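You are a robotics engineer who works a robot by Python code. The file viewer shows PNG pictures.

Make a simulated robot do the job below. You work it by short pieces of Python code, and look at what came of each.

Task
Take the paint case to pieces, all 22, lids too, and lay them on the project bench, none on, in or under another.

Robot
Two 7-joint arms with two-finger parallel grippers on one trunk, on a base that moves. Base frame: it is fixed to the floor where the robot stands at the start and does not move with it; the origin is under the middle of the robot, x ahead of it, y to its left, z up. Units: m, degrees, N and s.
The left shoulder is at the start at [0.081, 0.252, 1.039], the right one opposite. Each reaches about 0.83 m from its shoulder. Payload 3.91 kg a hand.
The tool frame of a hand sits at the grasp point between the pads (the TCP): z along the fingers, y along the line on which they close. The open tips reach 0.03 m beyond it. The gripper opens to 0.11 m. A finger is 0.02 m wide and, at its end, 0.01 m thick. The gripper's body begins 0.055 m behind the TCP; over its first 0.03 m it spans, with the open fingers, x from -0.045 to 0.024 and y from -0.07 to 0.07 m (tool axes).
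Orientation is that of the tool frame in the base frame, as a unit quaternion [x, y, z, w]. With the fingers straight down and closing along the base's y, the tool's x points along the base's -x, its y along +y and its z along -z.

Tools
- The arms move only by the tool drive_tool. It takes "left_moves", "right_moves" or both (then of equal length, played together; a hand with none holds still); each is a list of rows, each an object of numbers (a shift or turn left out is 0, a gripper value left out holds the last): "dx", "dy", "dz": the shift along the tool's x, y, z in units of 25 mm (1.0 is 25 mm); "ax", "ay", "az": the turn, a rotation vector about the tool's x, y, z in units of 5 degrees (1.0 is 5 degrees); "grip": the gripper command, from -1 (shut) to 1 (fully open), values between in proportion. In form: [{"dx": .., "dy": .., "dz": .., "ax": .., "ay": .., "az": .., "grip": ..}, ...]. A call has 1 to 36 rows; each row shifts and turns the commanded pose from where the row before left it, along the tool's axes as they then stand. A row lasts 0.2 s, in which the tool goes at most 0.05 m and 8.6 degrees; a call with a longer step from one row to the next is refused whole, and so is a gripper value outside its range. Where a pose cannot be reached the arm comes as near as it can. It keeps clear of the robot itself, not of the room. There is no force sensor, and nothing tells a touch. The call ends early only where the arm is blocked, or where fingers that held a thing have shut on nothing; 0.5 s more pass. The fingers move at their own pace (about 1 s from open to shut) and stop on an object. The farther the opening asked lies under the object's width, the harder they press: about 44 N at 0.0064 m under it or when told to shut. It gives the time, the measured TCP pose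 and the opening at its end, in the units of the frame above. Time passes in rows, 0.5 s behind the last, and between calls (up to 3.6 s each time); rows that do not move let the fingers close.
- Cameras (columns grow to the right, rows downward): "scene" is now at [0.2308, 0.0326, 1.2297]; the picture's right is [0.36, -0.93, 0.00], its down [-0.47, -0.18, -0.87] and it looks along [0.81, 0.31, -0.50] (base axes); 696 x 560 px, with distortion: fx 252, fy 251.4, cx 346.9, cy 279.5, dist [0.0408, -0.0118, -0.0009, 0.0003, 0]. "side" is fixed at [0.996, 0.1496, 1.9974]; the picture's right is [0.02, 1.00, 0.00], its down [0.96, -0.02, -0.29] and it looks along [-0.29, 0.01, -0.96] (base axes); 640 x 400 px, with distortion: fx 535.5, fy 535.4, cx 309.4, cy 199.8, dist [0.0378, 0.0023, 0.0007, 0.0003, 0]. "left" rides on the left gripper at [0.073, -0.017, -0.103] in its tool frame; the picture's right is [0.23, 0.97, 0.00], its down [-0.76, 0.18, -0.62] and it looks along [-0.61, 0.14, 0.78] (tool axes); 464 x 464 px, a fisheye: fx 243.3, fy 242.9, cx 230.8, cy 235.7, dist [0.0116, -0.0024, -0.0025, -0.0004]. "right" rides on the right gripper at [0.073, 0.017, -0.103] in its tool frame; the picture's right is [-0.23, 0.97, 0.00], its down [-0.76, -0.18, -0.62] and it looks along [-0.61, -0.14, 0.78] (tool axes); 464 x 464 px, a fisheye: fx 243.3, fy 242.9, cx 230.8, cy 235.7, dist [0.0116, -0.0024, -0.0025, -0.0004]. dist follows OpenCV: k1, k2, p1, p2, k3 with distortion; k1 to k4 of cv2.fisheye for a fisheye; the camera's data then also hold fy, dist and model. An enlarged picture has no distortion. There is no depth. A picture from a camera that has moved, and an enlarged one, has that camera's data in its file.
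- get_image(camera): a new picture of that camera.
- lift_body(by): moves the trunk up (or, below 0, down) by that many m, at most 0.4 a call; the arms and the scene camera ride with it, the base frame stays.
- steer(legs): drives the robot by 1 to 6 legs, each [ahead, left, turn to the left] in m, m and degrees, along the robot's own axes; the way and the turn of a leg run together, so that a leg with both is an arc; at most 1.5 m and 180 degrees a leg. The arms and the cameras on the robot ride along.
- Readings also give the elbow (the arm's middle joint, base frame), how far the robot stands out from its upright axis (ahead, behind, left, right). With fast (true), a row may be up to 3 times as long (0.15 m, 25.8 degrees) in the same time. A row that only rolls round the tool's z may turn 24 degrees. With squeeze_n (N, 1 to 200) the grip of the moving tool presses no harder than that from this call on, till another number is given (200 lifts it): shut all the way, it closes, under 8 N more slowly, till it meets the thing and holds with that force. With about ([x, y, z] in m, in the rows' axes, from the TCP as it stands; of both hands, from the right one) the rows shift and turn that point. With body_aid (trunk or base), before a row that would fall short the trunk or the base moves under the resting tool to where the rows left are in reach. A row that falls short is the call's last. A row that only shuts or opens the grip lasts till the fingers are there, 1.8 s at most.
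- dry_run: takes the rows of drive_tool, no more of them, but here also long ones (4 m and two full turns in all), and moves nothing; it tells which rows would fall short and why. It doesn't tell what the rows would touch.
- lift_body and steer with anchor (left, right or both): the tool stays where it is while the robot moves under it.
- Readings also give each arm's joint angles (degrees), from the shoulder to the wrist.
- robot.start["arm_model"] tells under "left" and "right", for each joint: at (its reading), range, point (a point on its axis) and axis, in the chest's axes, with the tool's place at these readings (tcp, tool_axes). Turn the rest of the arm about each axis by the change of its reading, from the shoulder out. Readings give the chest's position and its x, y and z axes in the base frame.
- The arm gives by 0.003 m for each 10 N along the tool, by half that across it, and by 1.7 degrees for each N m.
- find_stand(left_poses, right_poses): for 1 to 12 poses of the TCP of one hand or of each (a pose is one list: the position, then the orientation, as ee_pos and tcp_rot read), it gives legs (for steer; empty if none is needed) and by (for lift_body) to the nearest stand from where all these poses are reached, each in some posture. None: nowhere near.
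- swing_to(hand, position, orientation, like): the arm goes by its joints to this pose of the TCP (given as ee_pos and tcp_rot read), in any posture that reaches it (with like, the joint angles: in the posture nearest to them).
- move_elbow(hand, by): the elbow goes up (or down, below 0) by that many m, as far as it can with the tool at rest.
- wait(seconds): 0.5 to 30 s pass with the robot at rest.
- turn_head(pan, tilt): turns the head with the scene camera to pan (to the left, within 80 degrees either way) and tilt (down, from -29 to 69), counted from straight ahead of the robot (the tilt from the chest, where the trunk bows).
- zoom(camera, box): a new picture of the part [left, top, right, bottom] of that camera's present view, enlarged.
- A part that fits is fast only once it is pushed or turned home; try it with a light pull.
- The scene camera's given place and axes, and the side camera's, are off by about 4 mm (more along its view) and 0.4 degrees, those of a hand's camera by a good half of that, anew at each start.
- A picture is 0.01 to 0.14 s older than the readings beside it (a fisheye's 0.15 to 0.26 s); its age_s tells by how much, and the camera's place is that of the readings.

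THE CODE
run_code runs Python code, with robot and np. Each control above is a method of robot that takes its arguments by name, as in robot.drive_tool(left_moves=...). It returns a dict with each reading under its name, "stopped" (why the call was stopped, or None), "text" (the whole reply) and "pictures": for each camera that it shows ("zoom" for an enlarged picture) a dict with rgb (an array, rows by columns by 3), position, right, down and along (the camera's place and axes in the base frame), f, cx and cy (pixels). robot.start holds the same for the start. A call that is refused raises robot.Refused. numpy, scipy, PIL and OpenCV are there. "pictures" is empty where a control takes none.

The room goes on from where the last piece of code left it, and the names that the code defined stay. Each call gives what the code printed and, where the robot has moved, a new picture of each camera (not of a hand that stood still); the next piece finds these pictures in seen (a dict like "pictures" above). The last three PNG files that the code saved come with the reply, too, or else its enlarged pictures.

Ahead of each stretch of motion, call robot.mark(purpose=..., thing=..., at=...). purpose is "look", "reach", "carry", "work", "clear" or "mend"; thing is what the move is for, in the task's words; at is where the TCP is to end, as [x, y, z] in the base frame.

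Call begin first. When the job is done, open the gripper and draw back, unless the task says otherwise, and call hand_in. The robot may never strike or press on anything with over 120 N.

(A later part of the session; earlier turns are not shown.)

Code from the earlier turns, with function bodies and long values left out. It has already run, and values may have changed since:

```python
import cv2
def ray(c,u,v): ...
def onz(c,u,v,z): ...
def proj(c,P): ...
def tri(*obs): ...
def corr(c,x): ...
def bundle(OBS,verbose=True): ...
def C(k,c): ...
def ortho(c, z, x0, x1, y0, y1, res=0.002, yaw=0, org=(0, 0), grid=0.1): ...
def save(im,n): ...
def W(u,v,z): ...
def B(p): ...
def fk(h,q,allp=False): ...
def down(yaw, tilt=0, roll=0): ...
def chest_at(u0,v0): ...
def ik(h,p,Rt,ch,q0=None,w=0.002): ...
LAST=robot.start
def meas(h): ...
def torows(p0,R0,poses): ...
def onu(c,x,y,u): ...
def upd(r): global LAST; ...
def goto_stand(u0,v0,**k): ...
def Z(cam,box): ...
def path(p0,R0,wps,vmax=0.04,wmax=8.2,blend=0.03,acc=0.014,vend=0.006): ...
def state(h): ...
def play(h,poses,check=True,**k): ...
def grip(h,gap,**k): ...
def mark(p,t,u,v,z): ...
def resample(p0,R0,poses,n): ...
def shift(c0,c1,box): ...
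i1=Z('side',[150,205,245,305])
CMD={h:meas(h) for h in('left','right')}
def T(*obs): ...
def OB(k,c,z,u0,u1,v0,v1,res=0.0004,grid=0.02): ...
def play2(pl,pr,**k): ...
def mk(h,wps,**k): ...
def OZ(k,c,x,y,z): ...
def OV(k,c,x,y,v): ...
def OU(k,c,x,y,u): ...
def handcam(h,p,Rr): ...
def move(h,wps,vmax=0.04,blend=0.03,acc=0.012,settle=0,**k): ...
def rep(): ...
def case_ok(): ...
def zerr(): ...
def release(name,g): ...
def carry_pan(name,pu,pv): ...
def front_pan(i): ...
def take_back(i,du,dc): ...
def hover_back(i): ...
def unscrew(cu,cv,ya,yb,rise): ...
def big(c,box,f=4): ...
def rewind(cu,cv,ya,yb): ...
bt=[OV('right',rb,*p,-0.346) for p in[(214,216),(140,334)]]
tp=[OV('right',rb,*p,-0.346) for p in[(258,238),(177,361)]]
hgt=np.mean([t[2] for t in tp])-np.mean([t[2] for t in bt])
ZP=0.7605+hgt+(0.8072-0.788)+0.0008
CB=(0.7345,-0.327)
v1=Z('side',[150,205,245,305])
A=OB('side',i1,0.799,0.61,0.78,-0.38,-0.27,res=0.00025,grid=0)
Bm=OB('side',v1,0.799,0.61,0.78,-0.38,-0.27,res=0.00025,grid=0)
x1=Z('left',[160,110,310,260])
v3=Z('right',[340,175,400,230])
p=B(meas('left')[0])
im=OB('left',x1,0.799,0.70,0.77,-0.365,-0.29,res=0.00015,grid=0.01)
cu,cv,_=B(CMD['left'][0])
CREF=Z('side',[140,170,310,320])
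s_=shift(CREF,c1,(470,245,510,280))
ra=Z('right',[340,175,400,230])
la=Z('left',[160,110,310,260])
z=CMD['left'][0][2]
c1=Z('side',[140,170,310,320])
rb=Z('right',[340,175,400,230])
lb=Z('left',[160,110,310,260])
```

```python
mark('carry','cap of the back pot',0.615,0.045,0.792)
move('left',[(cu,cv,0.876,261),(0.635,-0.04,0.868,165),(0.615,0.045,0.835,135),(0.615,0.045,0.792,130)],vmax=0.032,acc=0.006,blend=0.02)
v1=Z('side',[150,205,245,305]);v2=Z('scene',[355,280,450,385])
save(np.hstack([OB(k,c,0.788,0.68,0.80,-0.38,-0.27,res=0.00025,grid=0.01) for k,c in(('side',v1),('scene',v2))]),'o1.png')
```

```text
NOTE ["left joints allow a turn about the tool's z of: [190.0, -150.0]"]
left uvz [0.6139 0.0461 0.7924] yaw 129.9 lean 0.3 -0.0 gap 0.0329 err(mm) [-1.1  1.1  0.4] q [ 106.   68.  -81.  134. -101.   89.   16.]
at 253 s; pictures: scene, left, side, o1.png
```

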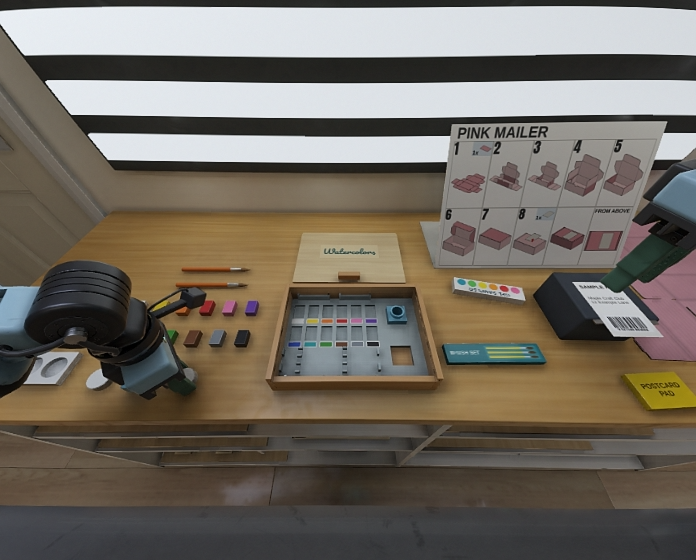

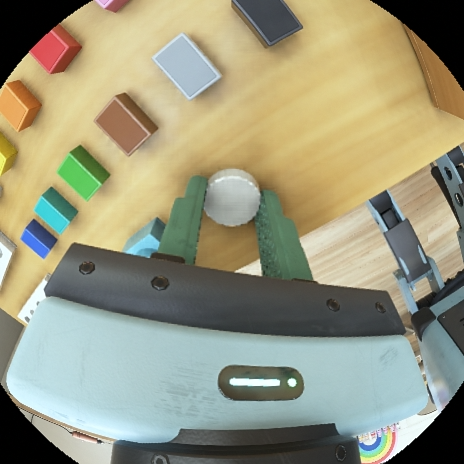

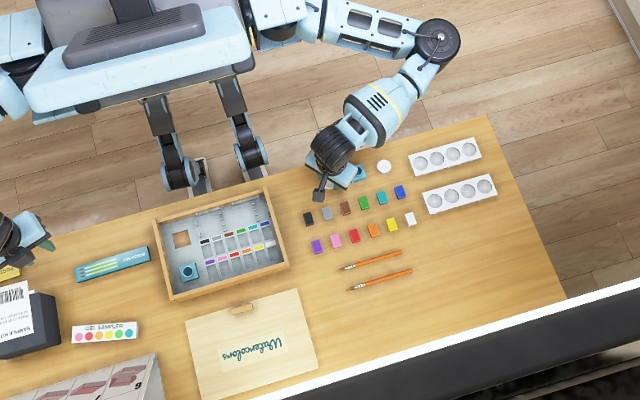

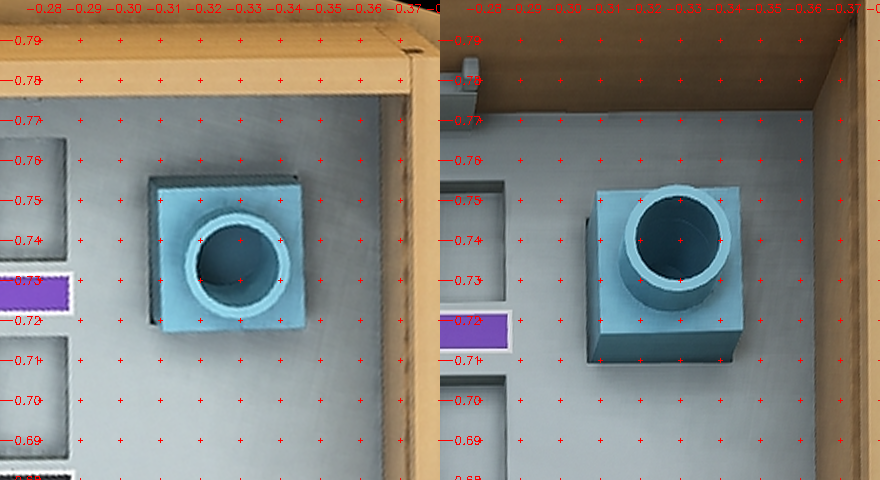

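```python
release('cap of the back pot',0.046)
mark('reach','back pot',0.7353,-0.3275,0.808)
move('left',[(0.615,0.045,0.86,130),(0.735,-0.3273,0.877,91),(0.735,-0.3273,0.8085,91)],vmax=0.045,blend=0.02,acc=0.008)
assert zerr()<0.003
grip('left',0,squeeze_n=35)
assert 0.032<LAST['left_finger_gap']<0.037
mark('carry','back pot',0.615,-0.028,0.80)
move('left',[(0.735,-0.3273,0.882,91),(0.615,-0.028,0.875,90),(0.615,-0.028,0.8003,90)],vmax=0.033,acc=0.006,blend=0.02)
assert 0.032<LAST['left_finger_gap']<0.037
```

```text
left uvz [0.6156 0.0453 0.7906] yaw 129.9 lean 0.0 0.0 gap 0.0459 err(mm) [ 0.6  0.3 -1.4] q [ 106.   67.  -82.  134. -101.   89.   16.]
NOTE ["left joints allow a turn about the tool's z of: [160.0, -190.0]"]
left uvz [ 0.7355 -0.3269  0.8071] yaw 91.2 lean 0.1 0.1 gap 0.0459 err(mm) [ 0.5  0.4 -1.4] q [ 115.   -4.  -86.   74. -100.   92.  -11.]
left uvz [ 0.7354 -0.3267  0.8078] yaw 91.2 lean 0.2 0.1 gap 0.0348 err(mm) [ 0.4  0.6 -0.7] q [ 115.   -4.  -86.   74. -100.   92.  -11.]
NOTE ["left joints allow a turn about the tool's z of: [160.0, -180.0]"]
left uvz [ 0.6163 -0.0276  0.801 ] yaw 90.1 lean 0.3 0.0 gap 0.0348 err(mm) [1.3 0.4 0.7] q [ 107.   54.  -81.  133. -101.   93.  -11.]
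at 263 s; pictures: scene, left, side
```

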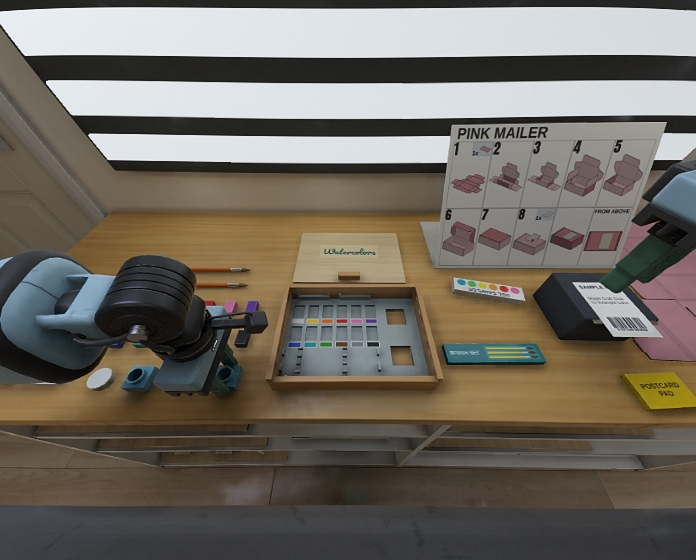

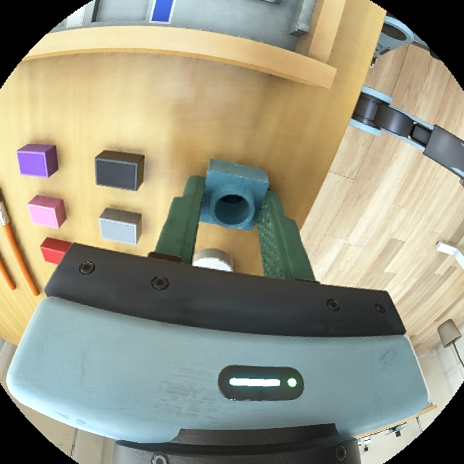

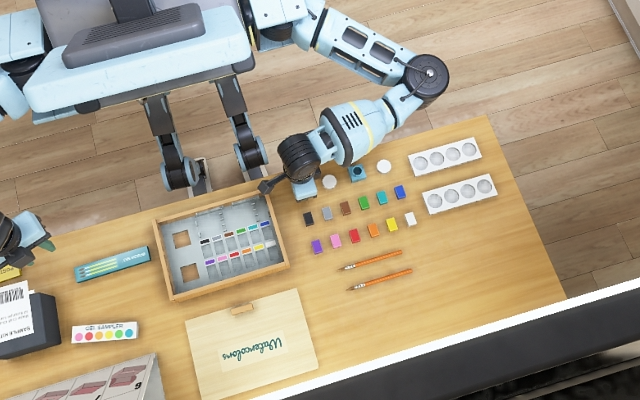

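```python
mark('clear','back pot',0.62,0.10,1.02)
grip('left',0.048)
move('left',[(0.615,-0.028,0.88,90),(0.62,0.10,1.02,90,0.11)],vmax=0.04,blend=0.025,acc=0.01)
e1=Z('side',[280,120,520,305]);e2=Z('side',[130,175,340,400]);e3=Z('scene',[0,215,470,430])
```

```text
left uvz [ 0.6157 -0.0275  0.8005] yaw 90.1 lean 0.3 0.0 gap 0.0478 err(mm) [0.7 0.5 0.2] q [ 107.   54.  -81.  133. -101.   93.  -11.]
NOTE ["left joints allow a turn about the tool's z of: [140.0, -200.0]"]
left uvz [0.6203 0.0998 1.0202] yaw 90.2 lean -0.0 -0.2 gap 0.1096 err(mm) [ 0.3 -0.2  0.2] q [133.  69. -67. 122. -69. 114. -32.]
at 266 s; pictures: scene, left, side, 434_zoom.png, 435_zoom.png, 436_zoom.png
```

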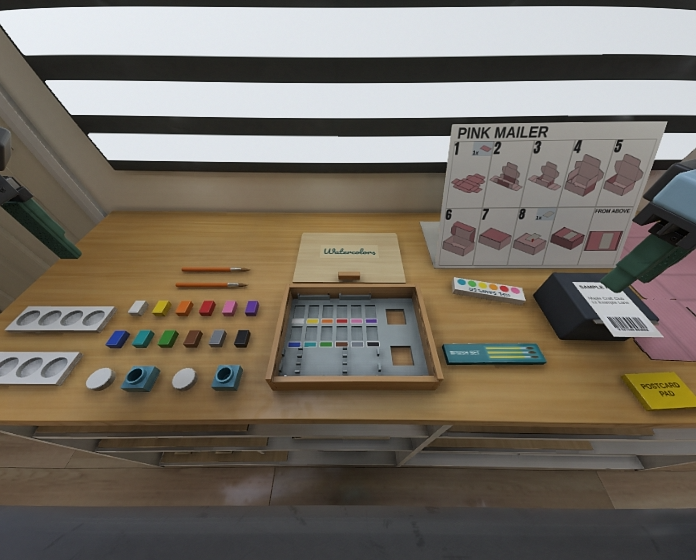

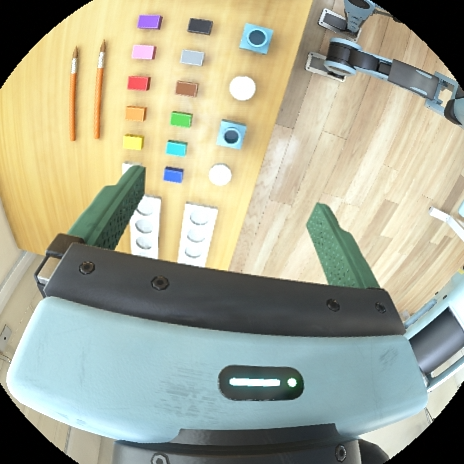

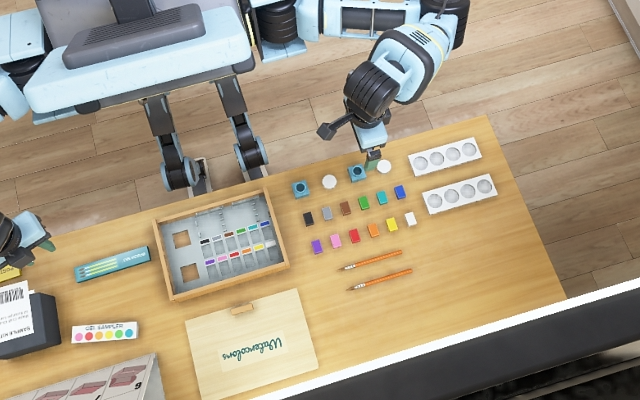

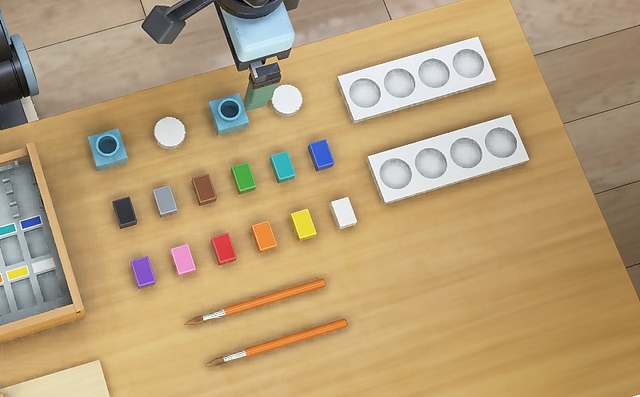

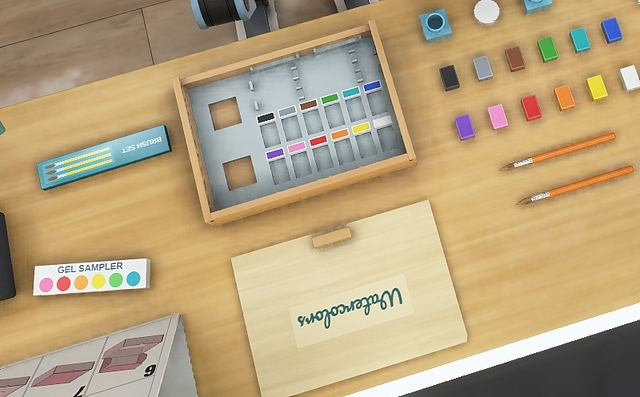

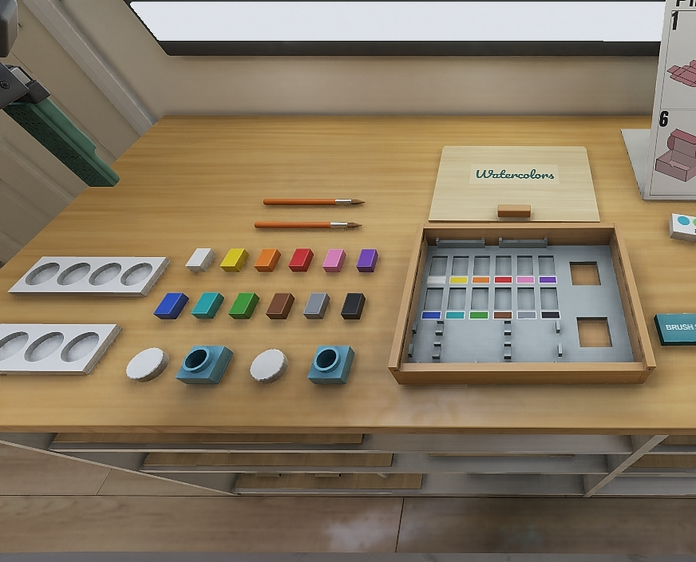

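```python
e1=Z('scene',[270,280,360,385]);e2=Z('scene',[360,280,450,385]);e3=Z('side',[150,185,285,270])
```

```text
at 266 s; pictures: 438_zoom.png, 439_zoom.png, 440_zoom.png
```

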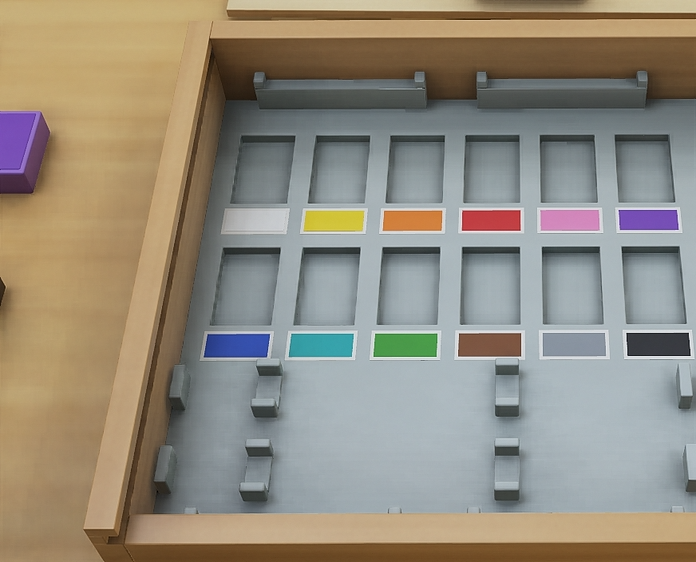

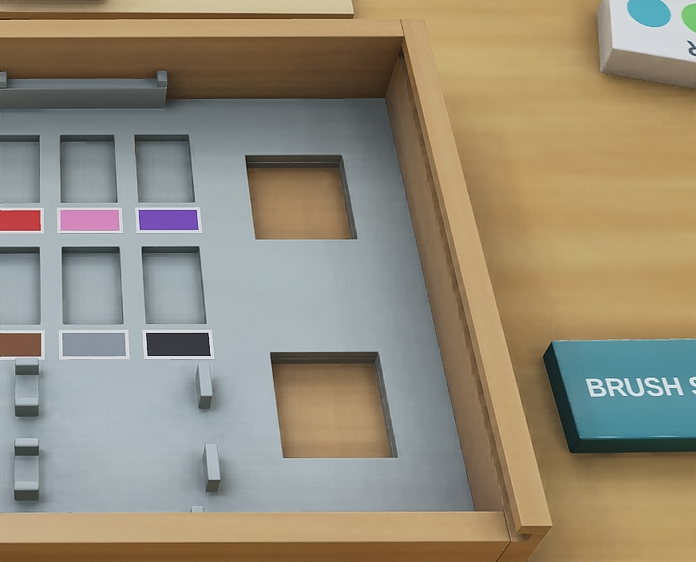

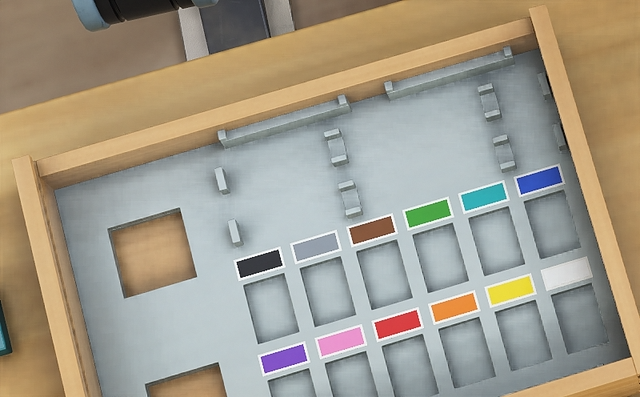

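Request:
hand_in()

```text
Handed in.
```

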